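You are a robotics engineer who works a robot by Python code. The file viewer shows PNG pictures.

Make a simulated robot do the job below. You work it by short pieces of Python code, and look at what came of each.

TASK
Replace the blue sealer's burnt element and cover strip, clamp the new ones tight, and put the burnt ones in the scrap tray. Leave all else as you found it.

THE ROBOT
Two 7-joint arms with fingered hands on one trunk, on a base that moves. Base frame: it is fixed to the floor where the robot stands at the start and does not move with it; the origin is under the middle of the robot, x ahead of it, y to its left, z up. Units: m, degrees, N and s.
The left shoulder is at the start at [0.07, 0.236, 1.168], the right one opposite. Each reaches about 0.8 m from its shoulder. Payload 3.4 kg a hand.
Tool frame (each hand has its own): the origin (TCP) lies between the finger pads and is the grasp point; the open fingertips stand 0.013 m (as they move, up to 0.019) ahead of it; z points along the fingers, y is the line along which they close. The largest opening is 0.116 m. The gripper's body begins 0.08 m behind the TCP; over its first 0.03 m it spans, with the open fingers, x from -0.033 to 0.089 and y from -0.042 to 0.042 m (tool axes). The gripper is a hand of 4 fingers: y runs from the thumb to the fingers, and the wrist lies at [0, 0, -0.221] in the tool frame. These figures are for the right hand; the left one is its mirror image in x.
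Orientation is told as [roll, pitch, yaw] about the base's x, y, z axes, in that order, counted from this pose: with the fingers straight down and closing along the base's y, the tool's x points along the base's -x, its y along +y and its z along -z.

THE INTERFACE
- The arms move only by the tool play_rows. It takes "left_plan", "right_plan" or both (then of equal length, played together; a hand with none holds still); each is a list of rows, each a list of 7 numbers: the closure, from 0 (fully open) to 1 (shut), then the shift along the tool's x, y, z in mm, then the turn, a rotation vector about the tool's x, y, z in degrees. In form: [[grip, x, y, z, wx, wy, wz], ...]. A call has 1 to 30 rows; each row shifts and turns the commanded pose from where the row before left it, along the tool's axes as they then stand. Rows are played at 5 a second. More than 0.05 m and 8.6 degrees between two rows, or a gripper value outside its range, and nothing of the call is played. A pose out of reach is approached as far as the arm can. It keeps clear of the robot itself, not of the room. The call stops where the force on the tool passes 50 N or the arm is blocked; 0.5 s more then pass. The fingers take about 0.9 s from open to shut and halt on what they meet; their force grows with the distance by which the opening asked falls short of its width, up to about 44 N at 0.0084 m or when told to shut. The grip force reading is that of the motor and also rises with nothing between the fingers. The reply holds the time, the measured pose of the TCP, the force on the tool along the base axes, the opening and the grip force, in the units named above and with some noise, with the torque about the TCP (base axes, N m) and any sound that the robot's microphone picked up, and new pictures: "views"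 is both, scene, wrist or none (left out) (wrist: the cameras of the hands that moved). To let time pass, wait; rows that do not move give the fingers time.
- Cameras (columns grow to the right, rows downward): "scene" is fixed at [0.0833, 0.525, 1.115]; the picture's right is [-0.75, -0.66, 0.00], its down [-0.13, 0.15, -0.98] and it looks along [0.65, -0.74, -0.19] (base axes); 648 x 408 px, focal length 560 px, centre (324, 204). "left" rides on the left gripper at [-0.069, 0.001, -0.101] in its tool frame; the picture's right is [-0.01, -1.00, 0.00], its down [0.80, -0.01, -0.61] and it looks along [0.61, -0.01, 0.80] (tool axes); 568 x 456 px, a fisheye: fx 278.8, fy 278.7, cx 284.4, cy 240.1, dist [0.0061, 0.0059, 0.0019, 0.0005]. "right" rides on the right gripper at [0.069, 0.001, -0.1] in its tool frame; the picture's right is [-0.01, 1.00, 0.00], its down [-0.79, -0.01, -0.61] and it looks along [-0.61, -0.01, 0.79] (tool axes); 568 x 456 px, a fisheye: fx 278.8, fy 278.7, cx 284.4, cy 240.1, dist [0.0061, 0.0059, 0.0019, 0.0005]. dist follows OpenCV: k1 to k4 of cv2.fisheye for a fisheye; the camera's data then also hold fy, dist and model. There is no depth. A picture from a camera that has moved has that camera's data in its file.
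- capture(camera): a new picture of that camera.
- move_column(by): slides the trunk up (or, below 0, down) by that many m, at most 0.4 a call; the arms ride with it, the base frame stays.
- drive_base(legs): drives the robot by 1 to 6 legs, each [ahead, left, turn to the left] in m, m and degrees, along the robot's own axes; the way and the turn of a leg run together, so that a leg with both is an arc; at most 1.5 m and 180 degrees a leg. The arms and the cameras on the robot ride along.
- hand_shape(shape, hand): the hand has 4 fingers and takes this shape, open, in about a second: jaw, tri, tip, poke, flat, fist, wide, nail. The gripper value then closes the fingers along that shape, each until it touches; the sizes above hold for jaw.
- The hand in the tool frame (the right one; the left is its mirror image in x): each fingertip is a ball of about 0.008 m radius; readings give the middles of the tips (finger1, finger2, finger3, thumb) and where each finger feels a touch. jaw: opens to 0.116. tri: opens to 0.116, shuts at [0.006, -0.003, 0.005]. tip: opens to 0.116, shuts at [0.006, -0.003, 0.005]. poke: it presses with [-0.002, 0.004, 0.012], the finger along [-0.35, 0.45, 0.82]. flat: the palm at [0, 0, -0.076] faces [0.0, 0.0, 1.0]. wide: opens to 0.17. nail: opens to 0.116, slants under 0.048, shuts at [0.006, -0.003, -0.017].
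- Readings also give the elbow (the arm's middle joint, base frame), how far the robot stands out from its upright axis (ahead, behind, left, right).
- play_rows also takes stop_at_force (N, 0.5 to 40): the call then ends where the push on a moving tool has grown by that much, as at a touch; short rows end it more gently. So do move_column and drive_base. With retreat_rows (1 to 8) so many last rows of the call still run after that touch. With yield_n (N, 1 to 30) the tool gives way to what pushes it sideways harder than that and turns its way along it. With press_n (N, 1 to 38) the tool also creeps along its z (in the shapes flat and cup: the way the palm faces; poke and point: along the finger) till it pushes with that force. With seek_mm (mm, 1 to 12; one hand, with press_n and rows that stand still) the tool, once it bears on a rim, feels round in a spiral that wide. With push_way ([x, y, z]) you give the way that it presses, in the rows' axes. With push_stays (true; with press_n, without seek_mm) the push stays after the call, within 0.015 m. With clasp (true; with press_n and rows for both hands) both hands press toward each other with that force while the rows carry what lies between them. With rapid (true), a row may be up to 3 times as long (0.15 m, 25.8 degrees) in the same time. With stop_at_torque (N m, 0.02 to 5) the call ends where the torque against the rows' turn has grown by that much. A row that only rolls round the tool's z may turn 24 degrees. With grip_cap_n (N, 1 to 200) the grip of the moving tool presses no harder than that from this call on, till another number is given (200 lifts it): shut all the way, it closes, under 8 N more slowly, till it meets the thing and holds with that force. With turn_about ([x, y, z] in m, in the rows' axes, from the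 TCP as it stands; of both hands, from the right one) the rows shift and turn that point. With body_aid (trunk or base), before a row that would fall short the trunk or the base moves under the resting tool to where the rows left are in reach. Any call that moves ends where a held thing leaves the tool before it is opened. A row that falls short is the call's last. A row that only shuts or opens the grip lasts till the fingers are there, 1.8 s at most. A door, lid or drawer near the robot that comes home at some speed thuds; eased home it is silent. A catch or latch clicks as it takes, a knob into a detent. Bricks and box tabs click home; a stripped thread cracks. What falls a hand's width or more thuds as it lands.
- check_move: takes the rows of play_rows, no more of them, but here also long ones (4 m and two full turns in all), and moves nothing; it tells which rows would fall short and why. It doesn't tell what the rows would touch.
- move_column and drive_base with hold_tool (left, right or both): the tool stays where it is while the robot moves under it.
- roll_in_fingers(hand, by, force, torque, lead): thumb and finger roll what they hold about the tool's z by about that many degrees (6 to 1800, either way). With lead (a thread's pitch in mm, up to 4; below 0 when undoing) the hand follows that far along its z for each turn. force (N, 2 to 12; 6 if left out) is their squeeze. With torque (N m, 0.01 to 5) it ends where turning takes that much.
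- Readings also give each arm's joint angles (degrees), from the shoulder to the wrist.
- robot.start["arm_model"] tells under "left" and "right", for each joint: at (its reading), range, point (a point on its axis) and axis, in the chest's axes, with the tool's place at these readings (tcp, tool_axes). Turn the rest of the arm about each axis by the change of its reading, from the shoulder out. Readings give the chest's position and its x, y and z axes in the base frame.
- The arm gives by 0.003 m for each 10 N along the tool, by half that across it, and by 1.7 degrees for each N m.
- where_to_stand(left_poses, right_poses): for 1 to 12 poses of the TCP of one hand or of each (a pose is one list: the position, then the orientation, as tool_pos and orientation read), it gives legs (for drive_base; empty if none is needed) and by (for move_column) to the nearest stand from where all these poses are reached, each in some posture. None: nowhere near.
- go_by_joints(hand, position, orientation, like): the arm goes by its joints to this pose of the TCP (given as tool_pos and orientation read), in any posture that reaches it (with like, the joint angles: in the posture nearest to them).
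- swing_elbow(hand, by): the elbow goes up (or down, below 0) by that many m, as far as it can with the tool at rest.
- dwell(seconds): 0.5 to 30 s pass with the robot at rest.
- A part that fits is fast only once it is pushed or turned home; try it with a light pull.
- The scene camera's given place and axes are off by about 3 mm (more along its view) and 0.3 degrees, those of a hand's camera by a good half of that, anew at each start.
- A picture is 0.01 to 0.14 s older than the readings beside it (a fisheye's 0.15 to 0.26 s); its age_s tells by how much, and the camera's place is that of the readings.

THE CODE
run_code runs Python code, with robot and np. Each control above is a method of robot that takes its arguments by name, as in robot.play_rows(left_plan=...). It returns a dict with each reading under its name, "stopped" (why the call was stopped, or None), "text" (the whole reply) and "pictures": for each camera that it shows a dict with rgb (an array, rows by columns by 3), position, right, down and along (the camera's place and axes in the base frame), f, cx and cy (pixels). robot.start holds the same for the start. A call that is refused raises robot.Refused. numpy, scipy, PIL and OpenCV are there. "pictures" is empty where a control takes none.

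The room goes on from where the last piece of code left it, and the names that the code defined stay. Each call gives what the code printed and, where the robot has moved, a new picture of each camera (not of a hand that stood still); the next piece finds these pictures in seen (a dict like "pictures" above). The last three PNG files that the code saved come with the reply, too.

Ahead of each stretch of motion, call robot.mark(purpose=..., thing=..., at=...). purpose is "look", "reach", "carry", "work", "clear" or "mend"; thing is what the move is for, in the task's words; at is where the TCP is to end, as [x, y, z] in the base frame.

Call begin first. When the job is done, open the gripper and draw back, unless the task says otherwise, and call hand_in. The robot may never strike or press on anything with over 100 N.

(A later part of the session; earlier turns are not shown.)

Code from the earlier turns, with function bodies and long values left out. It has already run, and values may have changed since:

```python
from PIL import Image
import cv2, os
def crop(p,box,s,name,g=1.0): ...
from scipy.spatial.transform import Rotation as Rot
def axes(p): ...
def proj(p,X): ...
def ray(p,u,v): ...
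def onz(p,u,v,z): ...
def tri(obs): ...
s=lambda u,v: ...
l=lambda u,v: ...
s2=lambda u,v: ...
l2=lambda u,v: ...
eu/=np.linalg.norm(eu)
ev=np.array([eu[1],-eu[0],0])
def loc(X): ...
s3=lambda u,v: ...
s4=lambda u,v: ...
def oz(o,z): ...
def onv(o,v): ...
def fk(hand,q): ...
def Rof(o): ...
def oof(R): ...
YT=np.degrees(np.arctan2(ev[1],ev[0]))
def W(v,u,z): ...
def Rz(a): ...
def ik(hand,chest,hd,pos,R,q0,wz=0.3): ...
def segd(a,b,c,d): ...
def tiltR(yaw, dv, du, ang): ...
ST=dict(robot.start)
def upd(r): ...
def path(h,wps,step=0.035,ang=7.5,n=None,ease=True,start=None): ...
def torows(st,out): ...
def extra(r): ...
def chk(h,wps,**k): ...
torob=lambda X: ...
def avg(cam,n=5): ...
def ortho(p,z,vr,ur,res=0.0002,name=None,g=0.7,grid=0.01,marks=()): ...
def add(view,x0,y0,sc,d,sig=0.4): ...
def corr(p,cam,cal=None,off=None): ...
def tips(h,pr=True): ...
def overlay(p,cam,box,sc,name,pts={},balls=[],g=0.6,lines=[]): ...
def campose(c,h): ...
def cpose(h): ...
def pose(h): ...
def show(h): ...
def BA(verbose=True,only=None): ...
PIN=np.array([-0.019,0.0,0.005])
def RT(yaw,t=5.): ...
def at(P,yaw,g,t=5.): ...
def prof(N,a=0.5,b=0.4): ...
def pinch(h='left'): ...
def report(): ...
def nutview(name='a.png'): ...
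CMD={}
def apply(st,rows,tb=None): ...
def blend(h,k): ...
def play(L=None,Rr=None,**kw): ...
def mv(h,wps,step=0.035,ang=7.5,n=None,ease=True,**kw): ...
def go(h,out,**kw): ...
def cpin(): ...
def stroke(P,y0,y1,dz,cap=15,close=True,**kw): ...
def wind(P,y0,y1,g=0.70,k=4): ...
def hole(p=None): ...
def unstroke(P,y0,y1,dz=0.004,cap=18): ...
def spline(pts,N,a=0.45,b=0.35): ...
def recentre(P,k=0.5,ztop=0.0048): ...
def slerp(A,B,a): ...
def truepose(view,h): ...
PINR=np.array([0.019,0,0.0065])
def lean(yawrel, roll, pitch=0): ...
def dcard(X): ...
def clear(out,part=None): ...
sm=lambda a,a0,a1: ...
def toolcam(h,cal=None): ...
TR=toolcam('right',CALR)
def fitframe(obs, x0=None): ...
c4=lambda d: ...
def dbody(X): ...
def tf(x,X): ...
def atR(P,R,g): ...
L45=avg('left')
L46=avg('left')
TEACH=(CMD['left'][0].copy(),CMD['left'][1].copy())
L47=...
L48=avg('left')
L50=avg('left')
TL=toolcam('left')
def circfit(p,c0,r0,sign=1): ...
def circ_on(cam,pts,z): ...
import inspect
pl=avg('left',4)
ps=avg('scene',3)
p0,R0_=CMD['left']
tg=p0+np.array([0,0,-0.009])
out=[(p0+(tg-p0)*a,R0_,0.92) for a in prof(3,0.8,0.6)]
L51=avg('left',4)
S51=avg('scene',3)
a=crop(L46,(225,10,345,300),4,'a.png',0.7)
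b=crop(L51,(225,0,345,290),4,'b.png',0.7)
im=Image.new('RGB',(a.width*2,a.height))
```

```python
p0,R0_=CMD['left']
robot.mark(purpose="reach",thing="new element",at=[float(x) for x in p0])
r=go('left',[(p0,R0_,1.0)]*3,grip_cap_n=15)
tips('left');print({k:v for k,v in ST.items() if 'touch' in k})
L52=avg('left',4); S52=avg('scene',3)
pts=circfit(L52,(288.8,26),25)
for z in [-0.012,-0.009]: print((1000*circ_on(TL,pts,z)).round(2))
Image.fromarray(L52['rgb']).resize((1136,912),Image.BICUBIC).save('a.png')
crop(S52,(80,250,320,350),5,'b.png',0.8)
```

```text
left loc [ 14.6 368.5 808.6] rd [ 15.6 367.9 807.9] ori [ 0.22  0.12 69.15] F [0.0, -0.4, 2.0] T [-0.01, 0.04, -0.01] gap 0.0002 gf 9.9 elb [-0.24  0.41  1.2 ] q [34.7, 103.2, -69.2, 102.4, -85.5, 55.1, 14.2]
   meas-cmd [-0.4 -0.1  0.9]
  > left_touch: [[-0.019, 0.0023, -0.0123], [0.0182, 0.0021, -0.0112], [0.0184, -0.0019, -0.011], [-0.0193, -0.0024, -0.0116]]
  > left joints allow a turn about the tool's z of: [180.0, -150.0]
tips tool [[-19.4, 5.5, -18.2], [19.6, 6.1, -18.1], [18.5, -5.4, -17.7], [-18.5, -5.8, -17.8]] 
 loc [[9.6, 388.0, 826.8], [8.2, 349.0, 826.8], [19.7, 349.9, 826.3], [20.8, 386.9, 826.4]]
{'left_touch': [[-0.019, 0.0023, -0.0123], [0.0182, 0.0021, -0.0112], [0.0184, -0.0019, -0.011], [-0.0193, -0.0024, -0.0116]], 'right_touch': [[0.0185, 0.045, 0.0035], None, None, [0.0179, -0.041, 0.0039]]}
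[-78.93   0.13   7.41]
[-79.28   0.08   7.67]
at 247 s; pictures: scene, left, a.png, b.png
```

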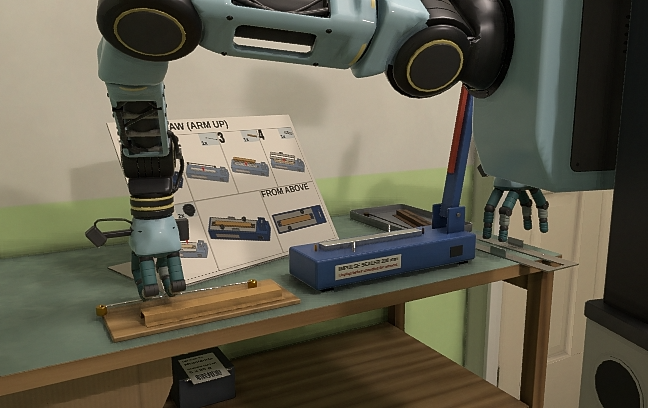

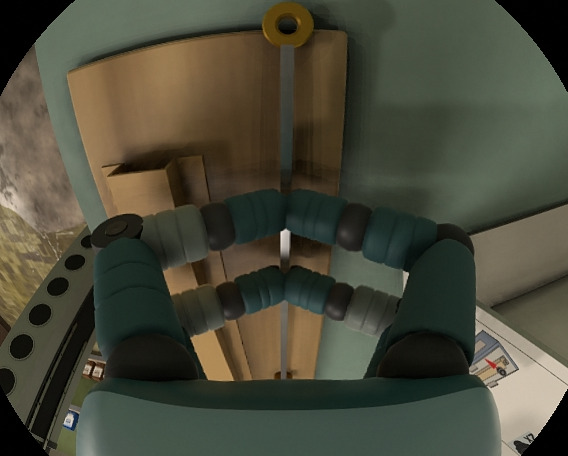

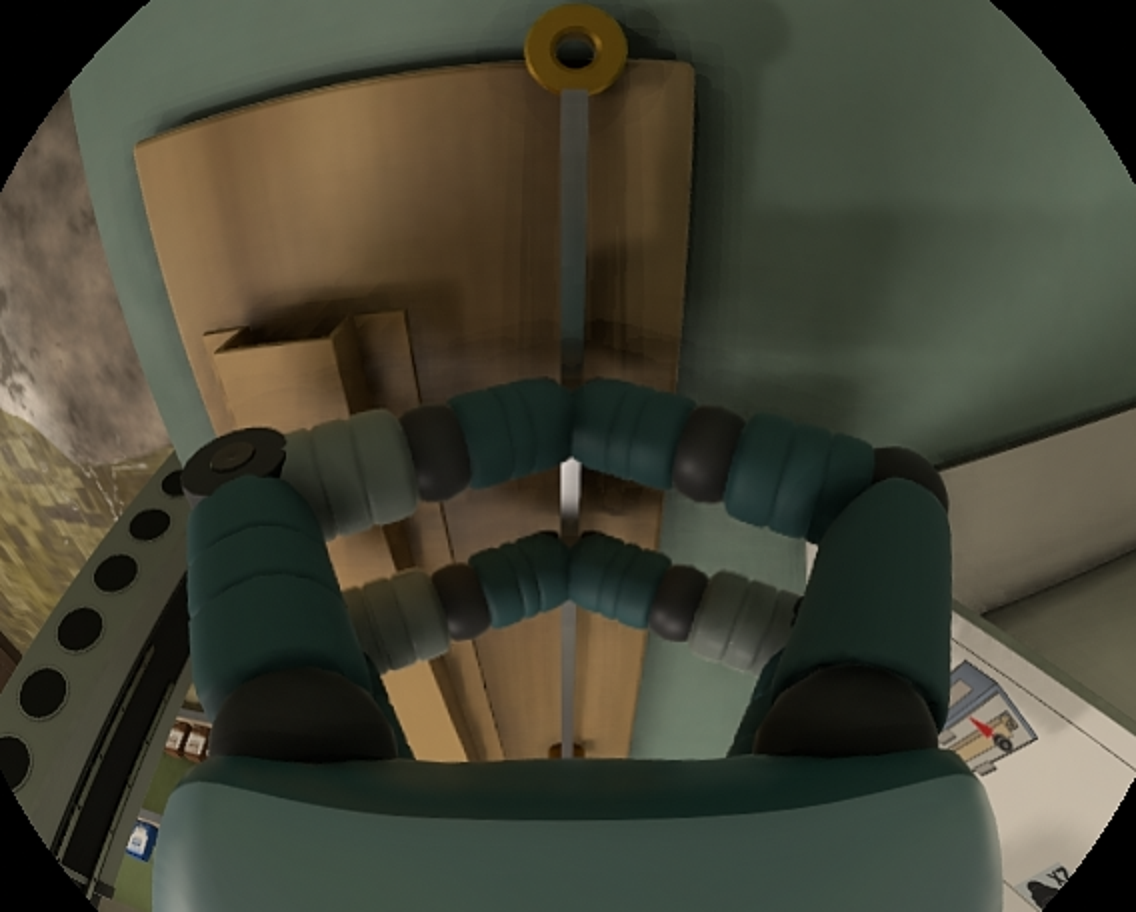

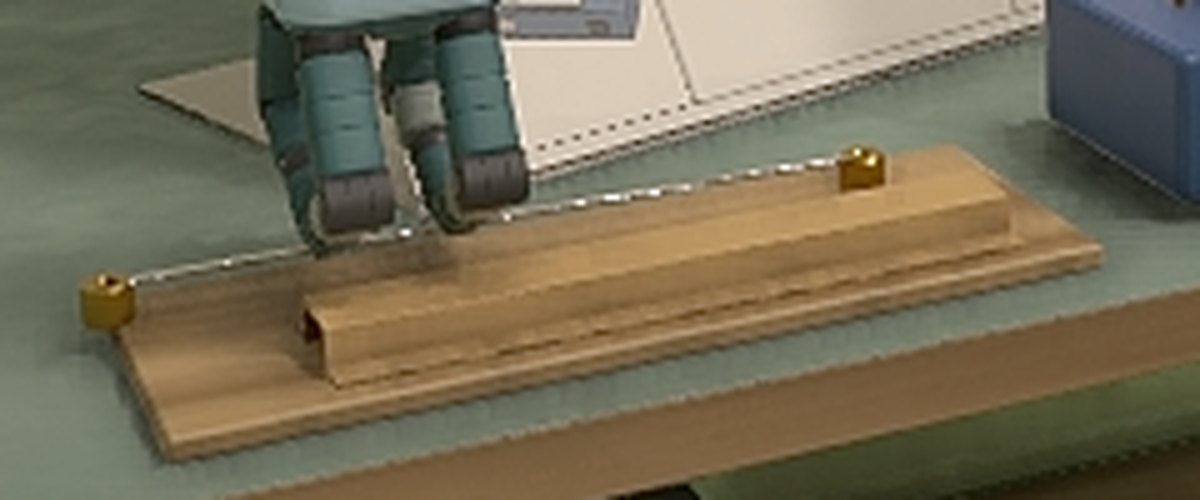

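```python
p0,R0_=CMD['left']
robot.mark(purpose="carry",thing="new element",at=[float(x) for x in W(.0015,.033,.866)])
r=go('left',[(p0+[0,0,z_],R0_,1.0) for z_ in (0.003,0.009,0.017,0.024)])
tips('left')
L53=avg('left',4); S53=avg('scene',3)
pts=circfit(L53,(288,25),25)
for z in [-0.012,-0.009]: print((1000*circ_on(TL,pts,z)).round(2))
Image.fromarray(L53['rgb']).resize((1136,912),Image.BICUBIC).save('a.png')
crop(S53,(80,240,320,340),5,'b.png',0.8)
```

```text
left loc [ 16.  368.1 833.4] rd [ 16.4 367.1 832.6] ori [ 0.31  0.03 69.37] F [0.8, 0.2, -0.5] T [-0.01, 0.01, 0.02] gap 0.0002 gf 15.4 elb [-0.24  0.41  1.22] q [35.8, 106.3, -67.3, 104.9, -83.7, 57.7, 13.8]
   meas-cmd [ 1.1 -0.5  1.6]
  > left_touch: [[-0.0191, 0.0021, -0.011], [0.0183, 0.0025, -0.0107], [0.0182, -0.0015, -0.011], [-0.018, -0.0012, -0.0106]]
  > left joints allow a turn about the tool's z of: [180.0, -160.0]
tips tool [[-19.4, 5.5, -18.2], [19.6, 6.1, -18.1], [18.8, -4.7, -19.2], [-19.0, -4.5, -17.5]] 
 loc [[10.9, 387.6, 851.6], [9.7, 348.6, 851.6], [20.5, 349.3, 852.6], [20.9, 387.1, 850.9]]
[-79.02   0.59   7.13]
[-79.37   0.55   7.38]
at 248 s; pictures: scene, left, a.png, b.png
```

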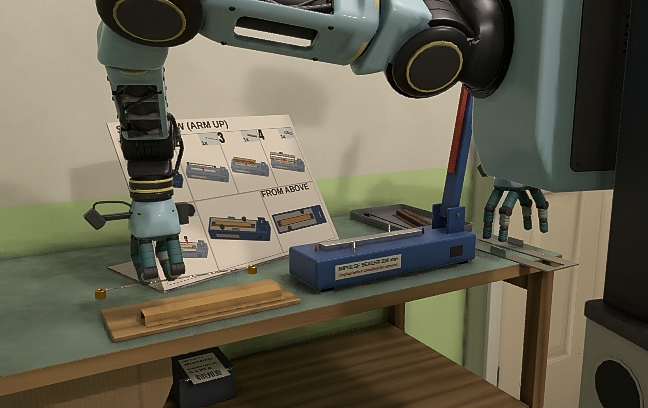

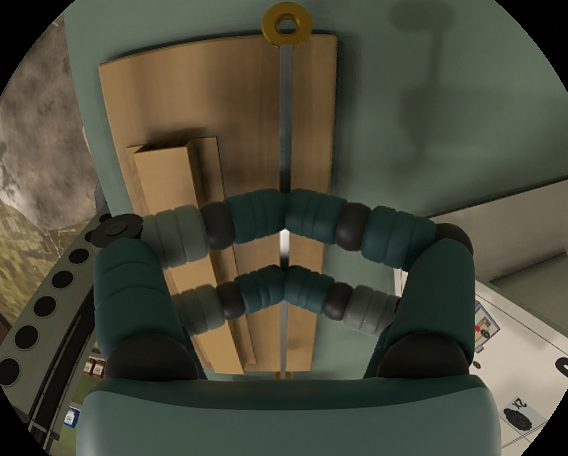

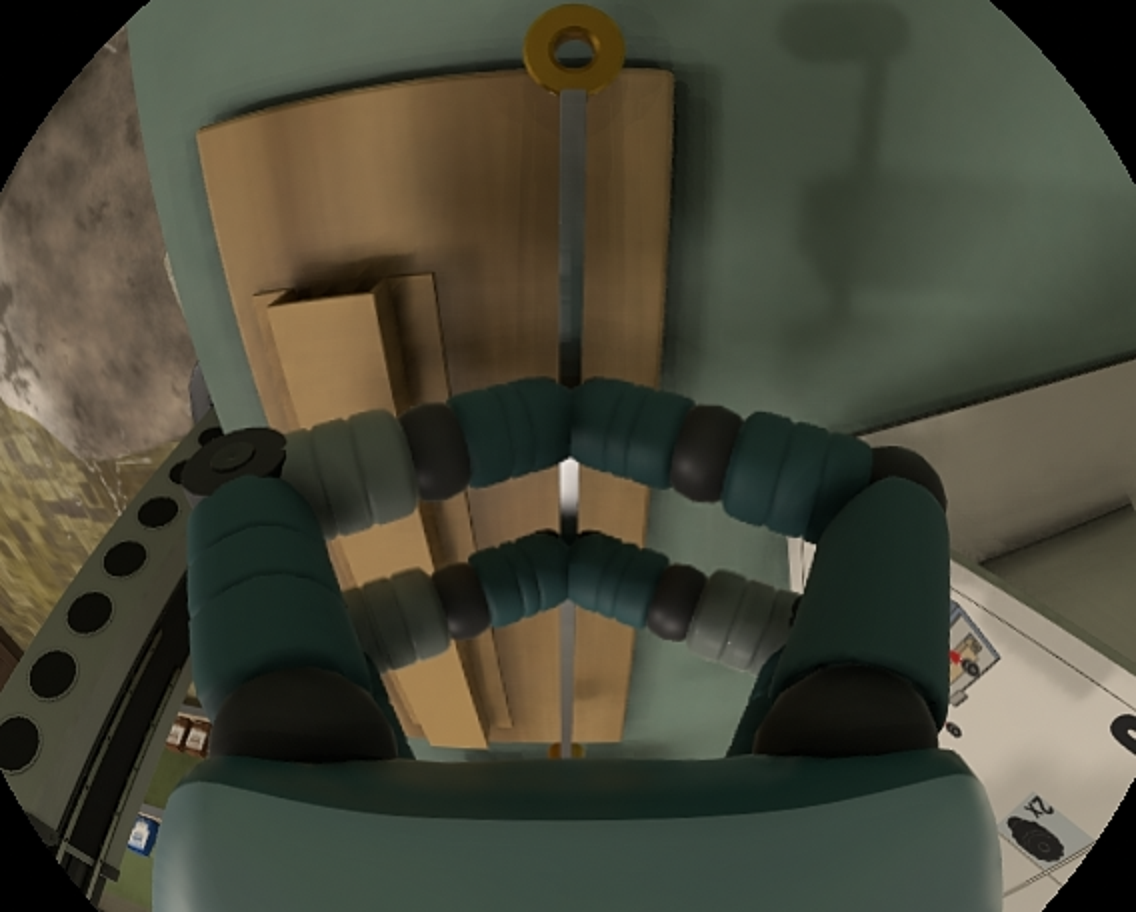

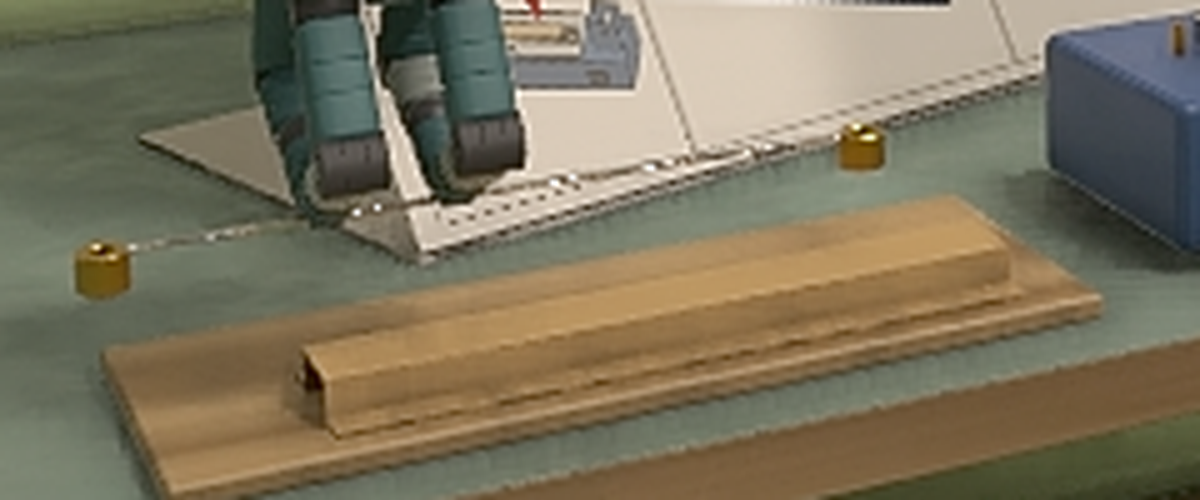

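```python
p0,R0_=CMD['left']
RS=Rof([0,0,YT+90])
tg=W(.0025,.0335,.873)
pp,f=spline([p0,p0+[0,0,.065],W(.012,.30,.902),W(.003,.10,.90),W(.0025,.0335,.905),tg],15,0.4,0.3)
out=[(q,slerp(R0_,RS,min(1,1.3*a)),1.0) for q,a in zip(pp,f)]
for q,Q,g in out: print((1000*loc(q)).round(0),(1000*loc(q+Q@[.146,0,.002])).round(0))
robot.mark(purpose="carry",thing="new element",at=[float(x) for x in tg])
rows=torows(CMD['left'],out)
print(robot.check_move(left_plan=rows)['text'][:400])
```

```text
[ 15. 368. 843.] [ 13. 222. 841.]
[ 15. 355. 867.] [ 12. 209. 865.]
[ 13. 331. 880.] [ 12. 185. 878.]
[ 12. 305. 888.] [ 11. 159. 886.]
[ 11. 278. 892.] [ 10. 132. 890.]
[ 10. 251. 895.] [  9. 105. 893.]
[  9. 223. 897.] [  8.  77. 895.]
[  8. 196. 898.] [  7.  50. 896.]
[  7. 169. 899.] [  6.  23. 897.]
[  6. 141. 899.] [  5.  -5. 897.]
[  5. 114. 898.] [  5. -32. 896.]
[  4.  87. 896.] [  4. -59. 894.]
[  3.  60. 893.] [  3. -86. 891.]
[  3.  36. 881.] [   3. -110.  879.]
[  3.  34. 873.] [   2. -113.  871.]
every row is in reach
left fingertips at the last pose, as now bent (base frame): [[0.651, -0.19, 0.89], [0.638, -0.226, 0.89], [0.649, -0.23, 0.89], [0.662, -0.194, 0.891]]
at 248 s; pictures: scene
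```

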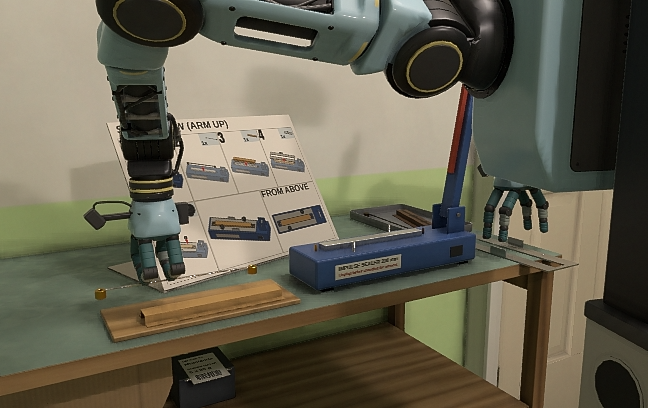

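```python
r=go('left',out)
tips('left')
L54=avg('left',5); S54=avg('scene',5)
pts=circfit(L54,(287,25),25)
for z in [-0.012,-0.009]: print((1000*circ_on(TL,pts,z)).round(2))
a=crop(L54,(245,0,325,80),8,'a.png',0.6);b=crop(L54,(245,320,325,400),8,'a.png',0.6)
im=Image.new('RGB',(a.width*2,a.height));im.paste(a,(0,0));im.paste(b,(a.width,0));im.save('a.png')
crop(S54,(300,200,450,275),8,'b.png',0.7)
```

```text
left loc [  0.7  34.5 869.9] rd [  1.1  32.4 871.3] ori [-0.24  0.09 69.76] F [0.1, 0.2, -0.7] T [-0.01, 0.0, 0.01] gap 0.0002 gf 15.2 elb [-0.11  0.32  1.07] q [47.4, 58.5, -58.2, 125.3, -111.0, 96.8, 74.0]
   meas-cmd [-1.8  1.  -3.1]
  > left_touch: [[-0.0197, 0.0016, -0.0099], [0.0183, 0.0021, -0.01], [0.0188, -0.0009, -0.0113], [-0.0188, -0.0006, -0.0112]]
  > left joints allow a turn about the tool's z of: [250.0, -100.0]
tips tool [[-19.4, 5.5, -18.2], [19.2, 6.6, -16.9], [18.8, -4.7, -19.2], [-18.7, -5.6, -18.8]] 
 loc [[-4.7, 54.0, 888.0], [-6.1, 15.4, 886.8], [5.2, 15.7, 889.1], [6.4, 53.2, 888.7]]
[-79.03   0.63   7.38]
[-79.37   0.6    7.63]
at 252 s; pictures: scene, left, a.png, b.png
```

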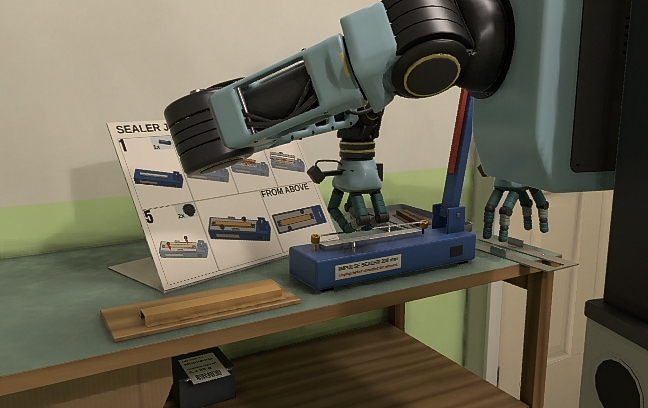

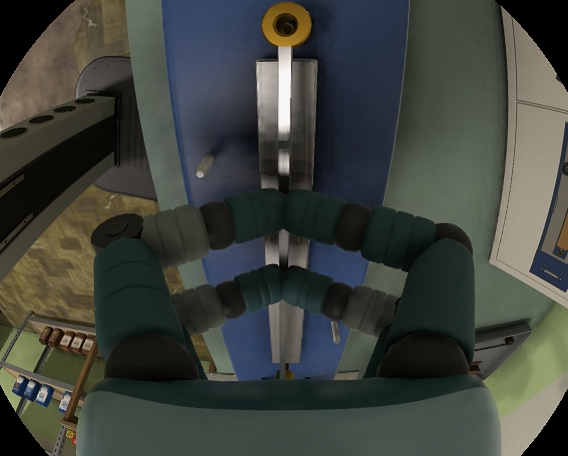

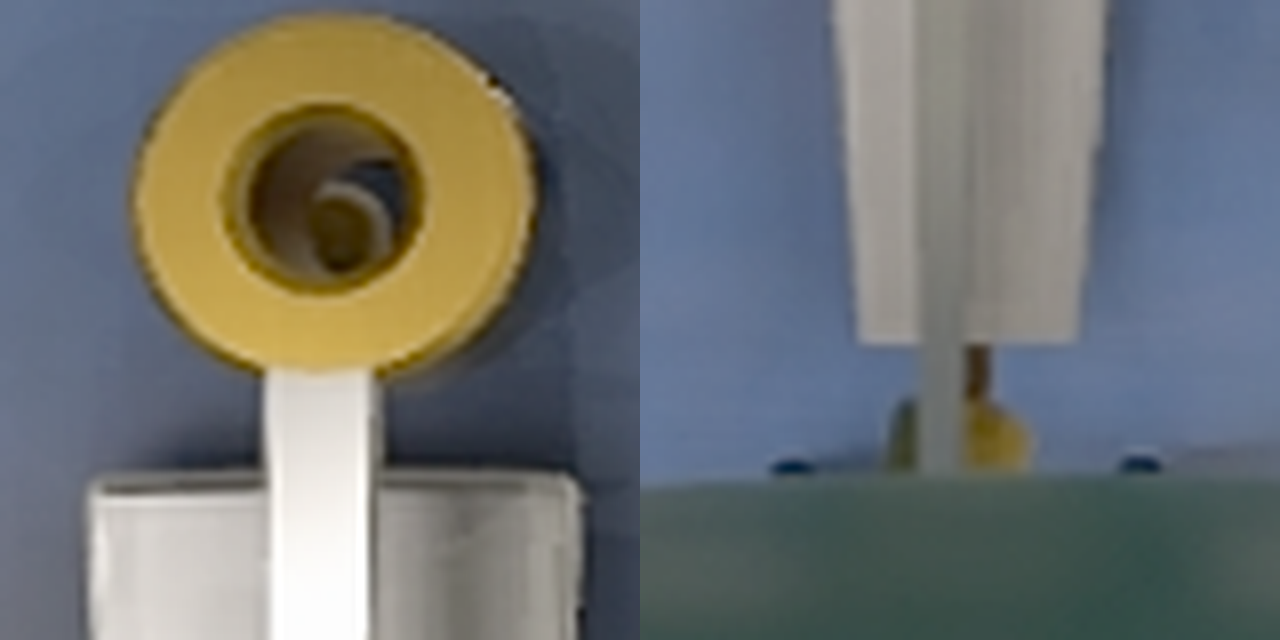

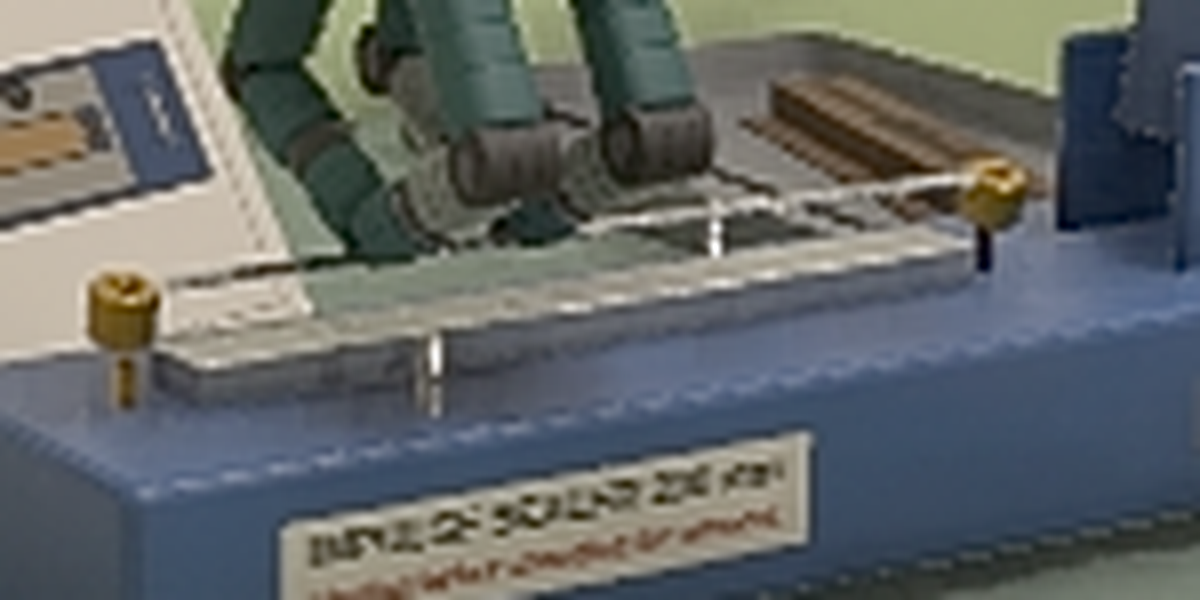

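```python
L55=avg('left',8)
print(ST['clock'])
a=crop(L55,(255,0,319,56),12,'a.png',0.6);b=crop(L55,(265,345,305,385),16,'a.png',0.6)
im=Image.new('RGB',(a.width+b.width,max(a.height,b.height)));im.paste(a,(0,0));im.paste(b,(a.width,0));im.save('a.png')
a=crop(L53,(255,0,319,56),12,'b.png',0.6);b=crop(L53,(265,345,305,385),16,'b.png',0.6)
im=Image.new('RGB',(a.width+b.width,max(a.height,b.height)));im.paste(a,(0,0));im.paste(b,(a.width,0));im.save('b.png')
S55=avg('scene',8)
a=crop(S55,(303,226,329,256),20,'c.png',0.7);b=crop(S55,(411,212,437,242),20,'c.png',0.7)
im=Image.new('RGB',(a.width+b.width,max(a.height,b.height)));im.paste(a,(0,0));im.paste(b,(a.width,0));im.save('c.png')
```

```text
252.4
at 252 s; pictures: a.png, b.png, c.png
```

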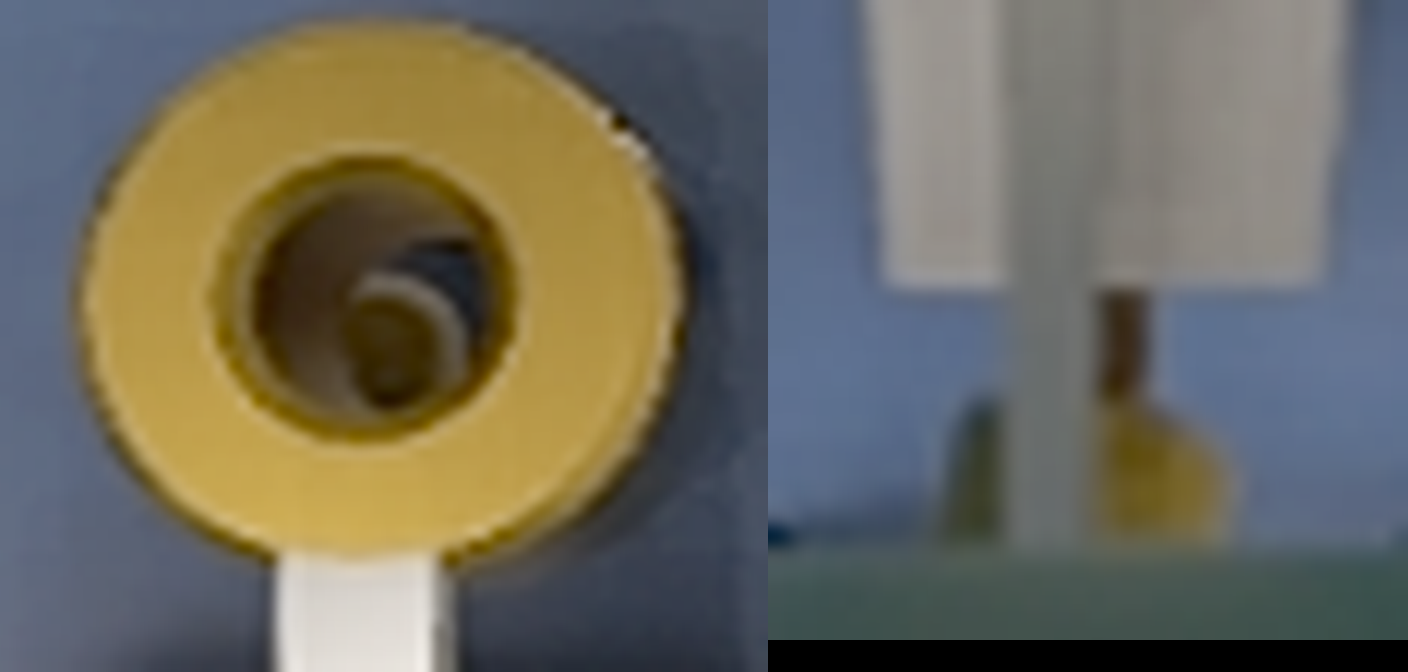

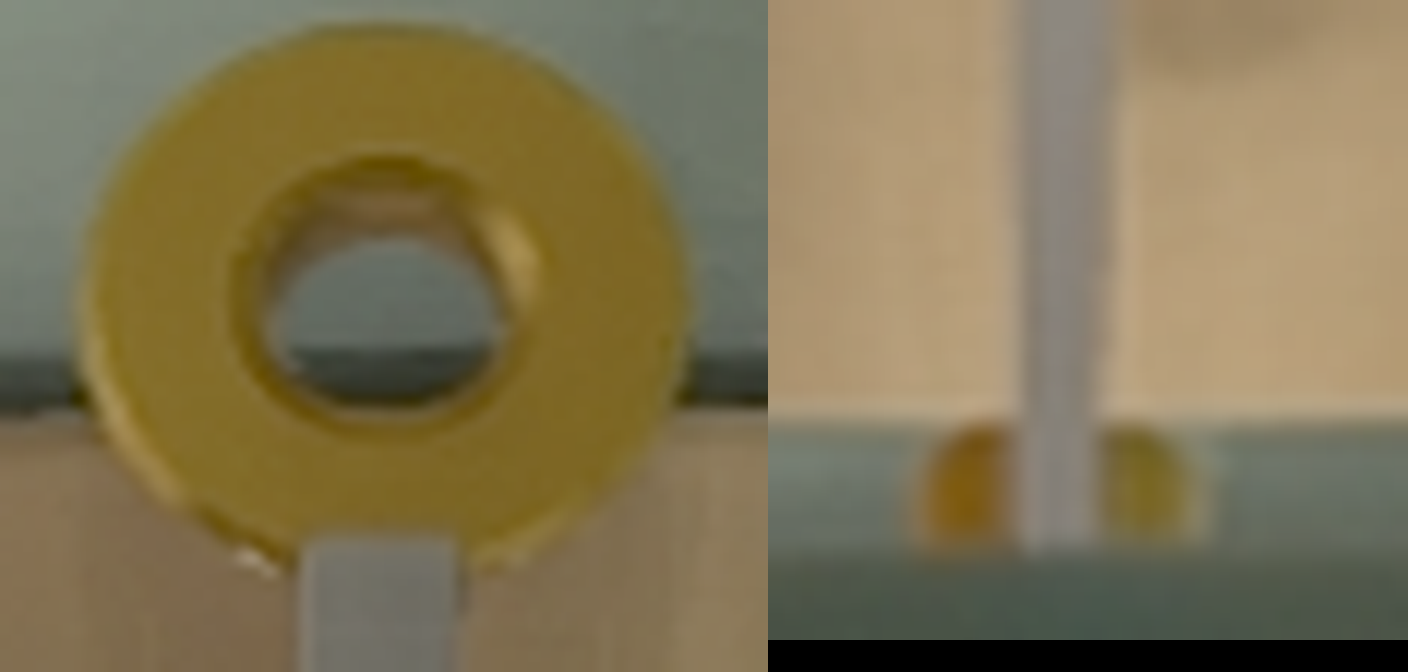

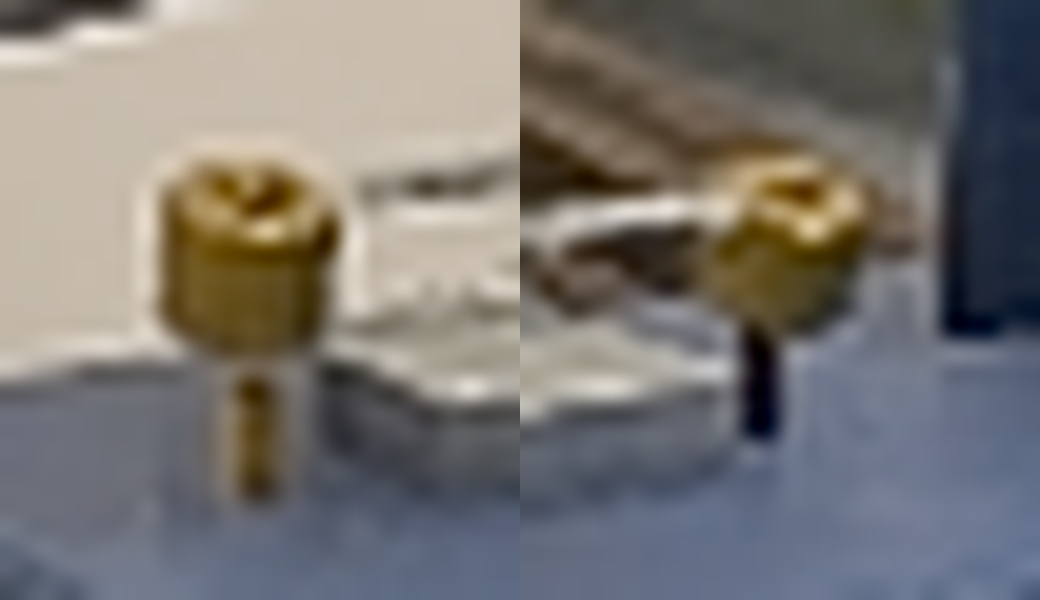

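```python
zt=-0.0105
f_=lambda x,y,z:(1000*onz(TL,255+x/12,y/12,z)).round(2)
print('L53 top',f_(385,297,zt),'bot',f_(388,345,zt+.0115))
print('L55 top',f_(366,297,zt),'bot',f_(467,348,zt+.0115),'post',f_(400,345,zt+.015))
g_=lambda x,y,z:(1000*onz(TL,265+(x-768)/16,345+y/16,z)).round(2)
print('far ribbon',g_(1052,540,zt),'L53',g_(1058,540,zt))
print('post base',g_(1122,295,zt+.022),'post mid',g_(1122,390,zt+.016))
print('bar far corners',g_(885,287,zt+.015),g_(1322,287,zt+.015))
h_=lambda x,y,z:(1000*onz(TL,245+x/8,y/8,z)).round(2)
print('bar near corners',h_(90,490,zt+.015),h_(580,490,zt+.015))
q=corr(S55,'scene');print(loc(q['position']))
for nm_,X in [('P1top',W(.0012,.1126,.8665)),('P1base',W(.0012,.1126,.8555)),('P2top',W(.0019,-.1129,.867)),('P2base',W(.0019,-.1129,.8555))]: print(nm_,proj(q,X).round(2))
p,R=pose('left')
for nm_,X in [('near top',[-.0793,.0008,zt]),('near bot',[-.0793,-.002,zt+.0115]),('far top',[.1465,0,zt]),('far bot',[.1465,-.0028,zt+.0115])]: print(nm_,proj(q,p+R@X).round(2),(1000*loc(p+R@X)).round(1))
```

```text
L53 top [-79.32   0.62 -10.5 ] bot [-79.25   0.4    1.  ]
L55 top [-79.32   1.08 -10.5 ] bot [-79.2   -1.74   1.  ] post [-79.62   0.03   4.5 ]
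far ribbon [127.86   0.92 -10.5 ] L53 [127.86   0.64 -10.5 ]
post base [144.73  -2.78  11.5 ] post mid [144.08  -2.72   5.5 ]
bar far corners [130.48   9.05   4.5 ] [130.5  -12.25   4.5 ]
bar near corners [-67.82  11.     4.5 ] [-68.07 -10.22   4.5 ]
[-0.7871  0.5359  1.1164]
P1top [[316.   244.54]]
P1base [[316.02 250.95]]
P2top [[423.42 228.12]]
P2base [[423.2  234.16]]
near top [[315.5  236.66]] [  0.5 113.8 880.3]
near bot [[314.73 242.99]] [  3.4 113.8 868.8]
far top [[424.12 221.26]] [  -0.5 -112.   880.6]
far bot [[422.93 227.01]] [   2.3 -112.   869.1]
at 252 s; pictures: none, as the robot has not moved
```

```python
p0,R0_=CMD['left']
RIB=np.array([0,0.001,-0.0105])
def elpose(c0,R0_,a,roll,dyaw,d):
    R=Rz(dyaw*a)@R0_@Rot.from_euler('x',roll*a,degrees=True).as_matrix()
    return c0+a*d-R@RIB,R
c0=p0+R0_@RIB
d=0.0019*ev+0.0003*eu
q,Q=elpose(c0,R0_,1,-13,0.6,d)
print(Q[:,2]@ev, (1000*loc(q)).round(1))
out=[(*elpose(c0,R0_,a,-13,0.6,d),1.0) for a in prof(3,0.8,0.6)]
assert Q[:,2]@ev<0
print(robot.check_move(left_plan=torows(CMD['left'],out))['text'][:200])
r=go('left',out)
L56=avg('left',6); S56=avg('scene',6)
def elview(L,S):
    a=crop(L,(255,0,319,56),12,'a.png',0.6);b=crop(L,(265,345,305,385),16,'a.png',0.6)
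    im=Image.new('RGB',(a.width+b.width,max(a.height,b.height)));im.paste(a,(0,0));im.paste(b,(a.width,0));im.save('a.png')
    a=crop(S,(303,226,329,256),20,'c.png',0.7);b=crop(S,(411,212,437,242),20,'c.png',0.7)
    im=Image.new('RGB',(a.width+b.width,max(a.height,b.height)));im.paste(a,(0,0));im.paste(b,(a.width,0));im.save('c.png')
elview(L56,S56)
```

```text
-0.22392077182871567 [  1.6  34.  872.3]
every row is in reach
left fingertips at the last pose, as now bent (base frame): [[0.655, -0.191, 0.891], [0.642, -0.227, 0.89], [0.652, -0.23, 0.889], [0.665, -0.195, 0.89]]
left loc [  1.7  32.7 873. ] rd [  1.6  32.  872.9] ori [12.93 -0.05 70.58] F [-0.3, -0.8, -0.4] T [0.01, -0.01, -0.05] gap 0.0002 gf 15.1 elb [-0.1   0.3   1.06] q [49.5, 53.5, -57.0, 113.5, -99.6, 102.4, 69.2]
   meas-cmd [ 0.2 -1.3  0.7]
  > left_touch: [[-0.0198, 0.0023, -0.0112], [0.0175, 0.0024, -0.0116], [0.0192, -0.0021, -0.0097], [-0.0185, -0.0023, -0.0111]]
  > left joints allow a turn about the tool's z of: [240.0, -100.0]
at 253 s; pictures: scene, left, a.png, c.png
```

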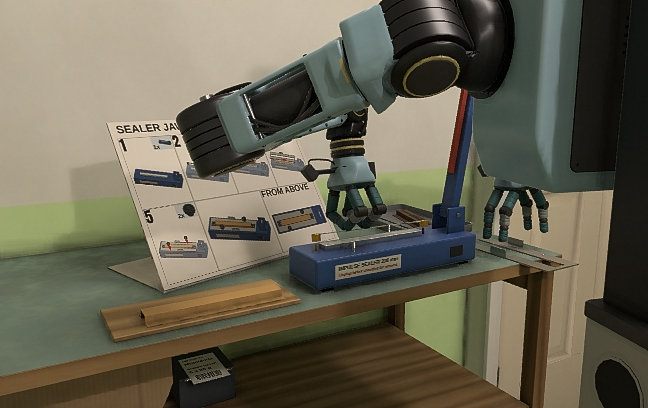

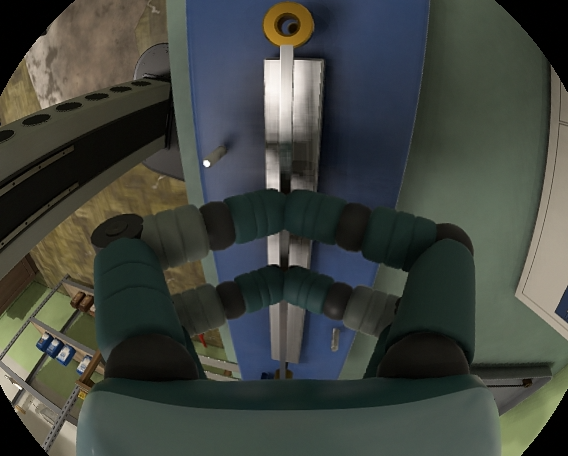

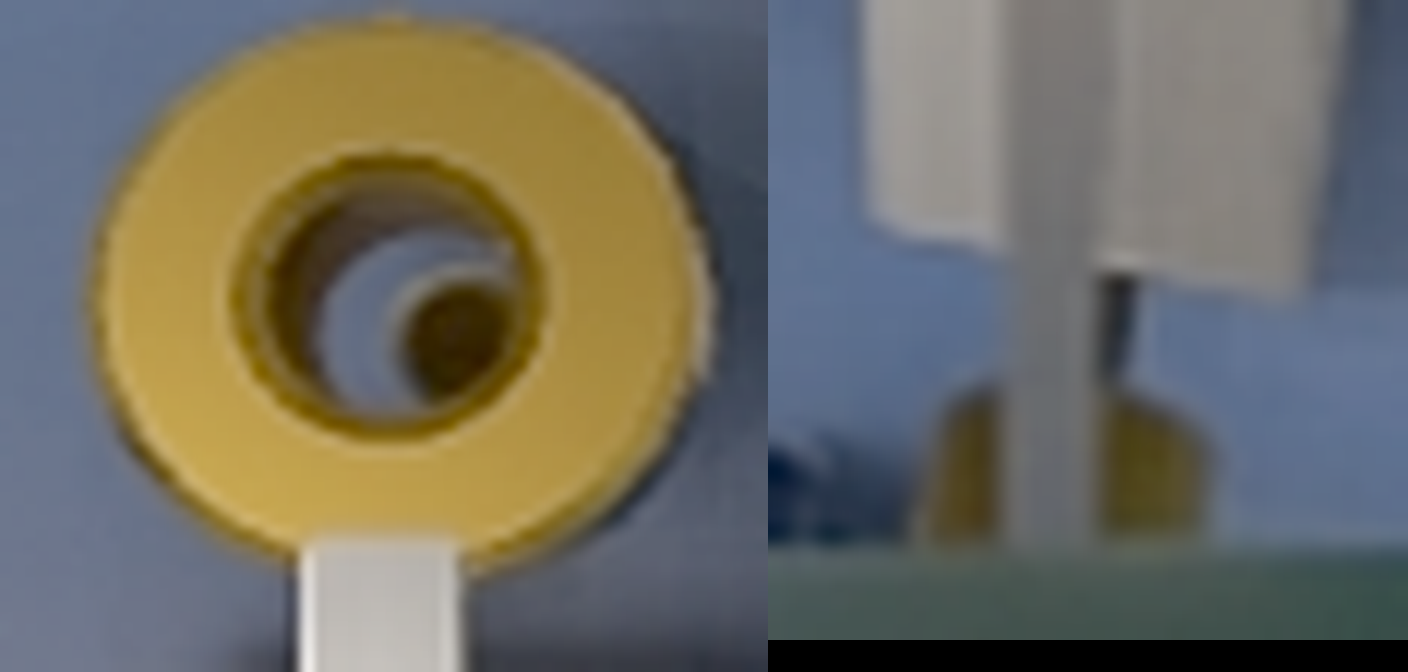

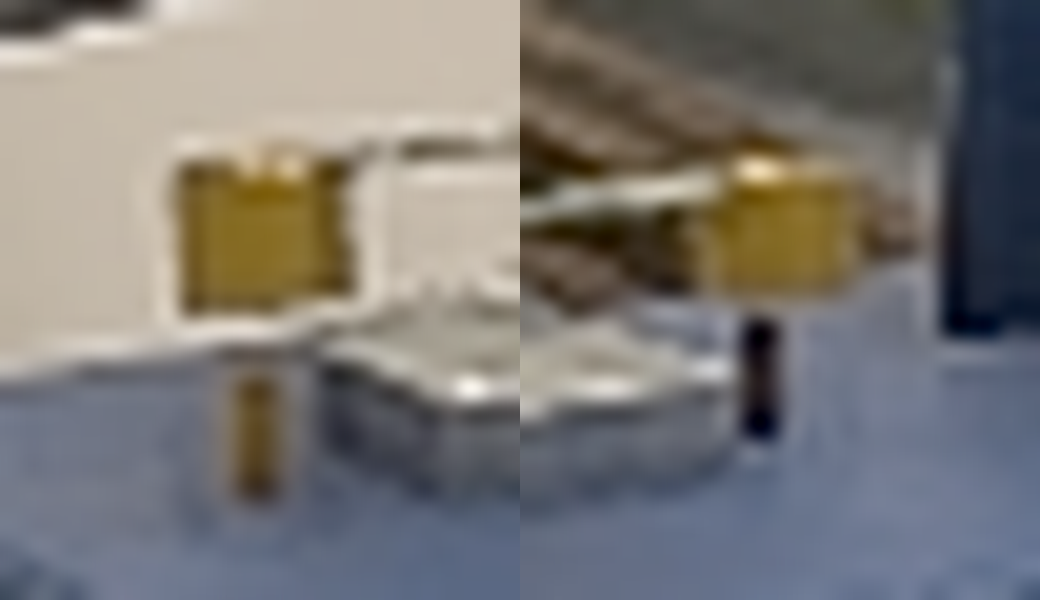

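```python
p,R=pose('left')
cam=dict(L56);cam['position']=p+R@TL['position']
for k in ['right','down','along']: cam[k]=R@TL[k]
zr=(p+R@RIB)[2];print('ribbon z',zr)
f_=lambda x,y,z:(1000*loc(onz(cam,255+x/12,y/12,z))).round(2)
g_=lambda x,y,z:(1000*loc(onz(cam,265+(x-768)/16,345+y/16,z))).round(2)
print('top',f_(390,297,zr),'bot',f_(443,342,zr-.0115),'post',f_(460,340,.8665))
print('far ribbon',g_(1052,540,zr))
print('post',g_(1112,290,.859),g_(1102,378,.864))
print('bar far corners',g_(872,228,.866),g_(1308,298,.866))
im=crop(L56,(245,40,345,90),10,'a.png',0.6)
q=corr(S56,'scene')
for nm_,X in [('near top',[-.0793,.0004,-.0105]),('near bot',[-.0793,-.0012,.001]),('far top',[.1465,0.001,-.0105]),('far bot',[.1465,-.0006,.001])]:
    uv=proj(q,p+R@X)[0];print(nm_,((uv-([303,226] if 'near' in nm_ else [411-26,212]))*20).round(0),(1000*loc(p+R@X)).round(1))
```

```text
ribbon z 0.8834652083503659
top [  3.13 112.06 883.47] bot [  2.12 112.1  871.97] post [  1.51 112.74 866.5 ]
far ribbon [  4.   -94.82 883.47]
post [   1.85 -115.64  859.  ] [   2.43 -116.37  864.  ]
bar far corners [  -9.16 -100.58  866.  ] [ 12.87 -98.69 866.  ]
near top [254. 166.] [  3.2 112.  883.4]
near bot [260. 305.] [  2.2 112.  871.8]
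far top [767. 144.] [   4.  -113.8  883.3]
far bot [770. 269.] [   3.  -113.8  871.8]
at 253 s; pictures: a.png
```

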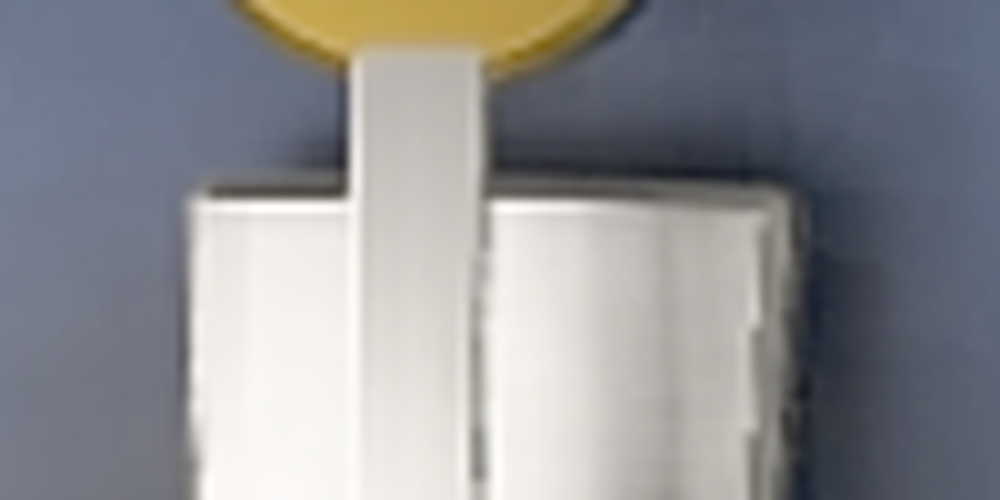

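```python
p0,R0_=CMD['left'];c0=p0+R0_@RIB
d=-0.0015*ev+0.0006*eu+np.array([0,0,-0.0042])
out=[(*elpose(c0,R0_,a,2,0,d),1.0) for a in (0.6,1.0)]
r=go('left',out,stop_at_force=2.5)
L57=avg('left',6); S57=avg('scene',6);elview(L57,S57)
```

```text
left loc [ -0.2  33.1 868.7] rd [ -0.3  31.8 868.5] ori [10.77 -0.09 70.56] F [0.3, 0.5, 0.0] T [-0.03, 0.03, 0.02] gap 0.0002 gf 15.3 elb [-0.1   0.3   1.06] q [48.6, 54.5, -57.4, 115.5, -101.8, 100.8, 69.8]
   meas-cmd [-0.6 -1.2  0.5]
  > left joints allow a turn about the tool's z of: [240.0, -100.0]
at 254 s; pictures: scene, left, a.png, c.png
```

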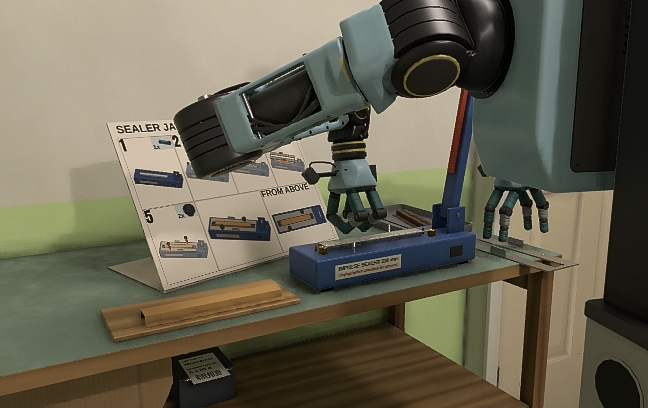

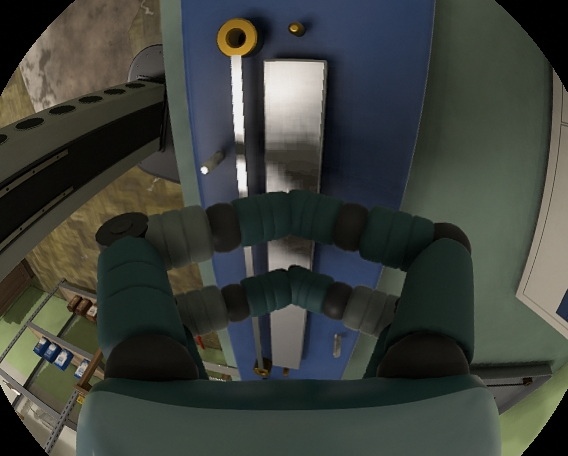

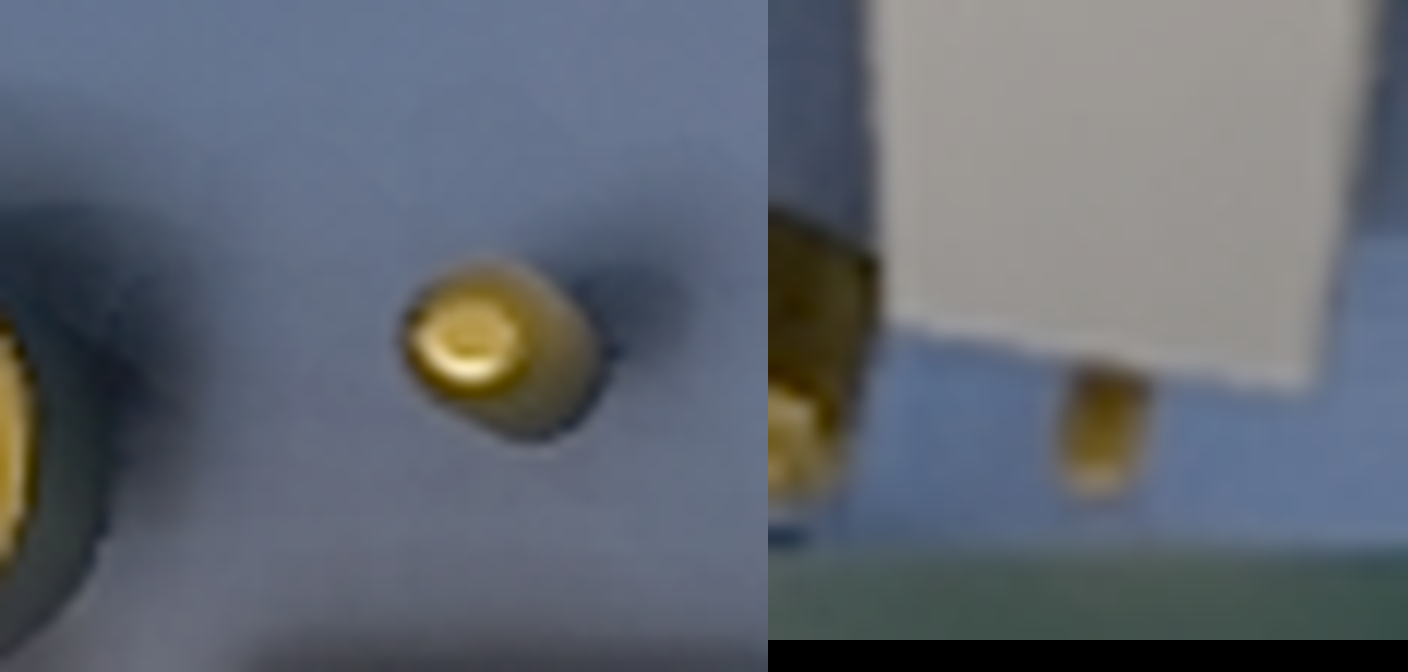

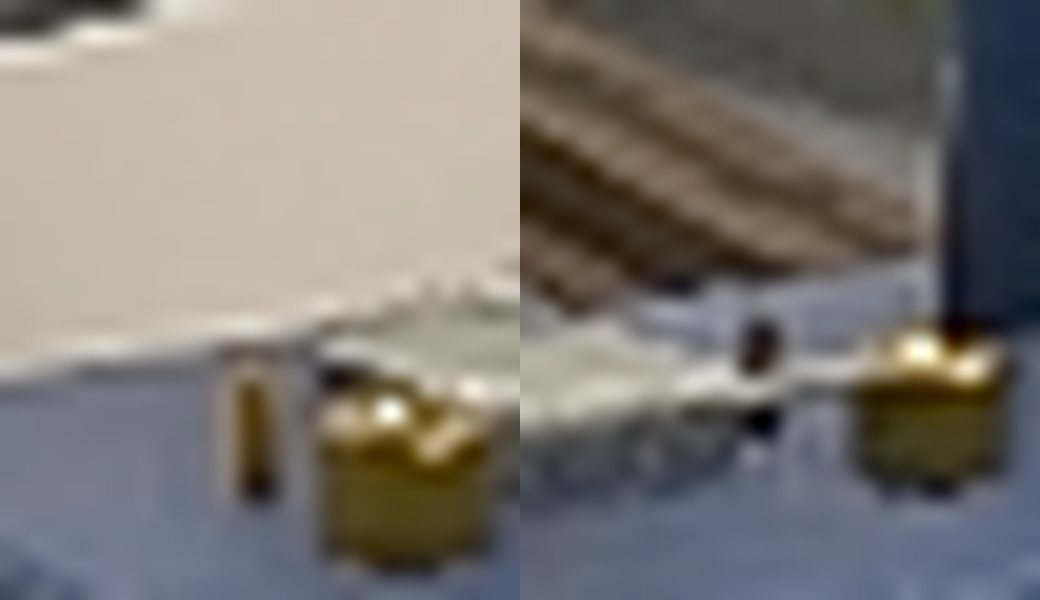

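```python
L58=avg('left',8)
a=crop(L58,(205,5,335,75),10,'a.png',0.6);b=crop(L58,(240,345,320,385),16,'b.png',0.6)
def wcam(L,h='left'):
    p,R=pose(h);T=TL if h=='left' else TR
    cam=dict(L);cam['position']=p+R@T['position']
    for k in ['right','down','along']: cam[k]=R@T[k]
    return cam
cam=wcam(L58)
pts=circfit(L58,(237,37),21)
x=circ_on(cam,pts,.867);print('ring',(1000*loc(np.r_[x[:2],.867])).round(2),x[2])
print('P1',(1000*loc(onz(cam,255+468/12,340/12,.8665))).round(2),'P2',(1000*loc(onz(cam,265+(1095-768)/16,345+478/16,.8665))).round(2))
print(ST['left_touch'],ST.get('sound'))
for nm_,L_ in [('L45',L45),('L46',L46),('L47',L47),('L48',L48)]: print(nm_,L_['position'])
ims=[crop(L_,(245,20,325,300),3,'c.png',0.6) for L_ in (L45,L46,L47,L54)]
im=Image.new('RGB',(sum(i.width for i in ims),ims[0].height))
for k,i in enumerate(ims): im.paste(i,(k*i.width,0))
im.save('c.png')
```

```text
ring [-18.89 109.7  867.  ] 0.007728420439046365
P1 [  0.76 112.71 866.5 ] P2 [   1.68 -113.98  866.5 ]
[[-0.0198, 0.0023, -0.0112], [0.0175, 0.0024, -0.0116], [0.0192, -0.0021, -0.0097], [-0.0185, -0.0023, -0.0111]] None
L45 [ 0.678  -0.1357  0.9569]
L46 [ 0.6778 -0.1367  0.9664]
L47 [ 0.7004 -0.4518  0.9209]
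L48 [ 0.7006 -0.4476  0.9307]
at 254 s; pictures: a.png, b.png, c.png
```

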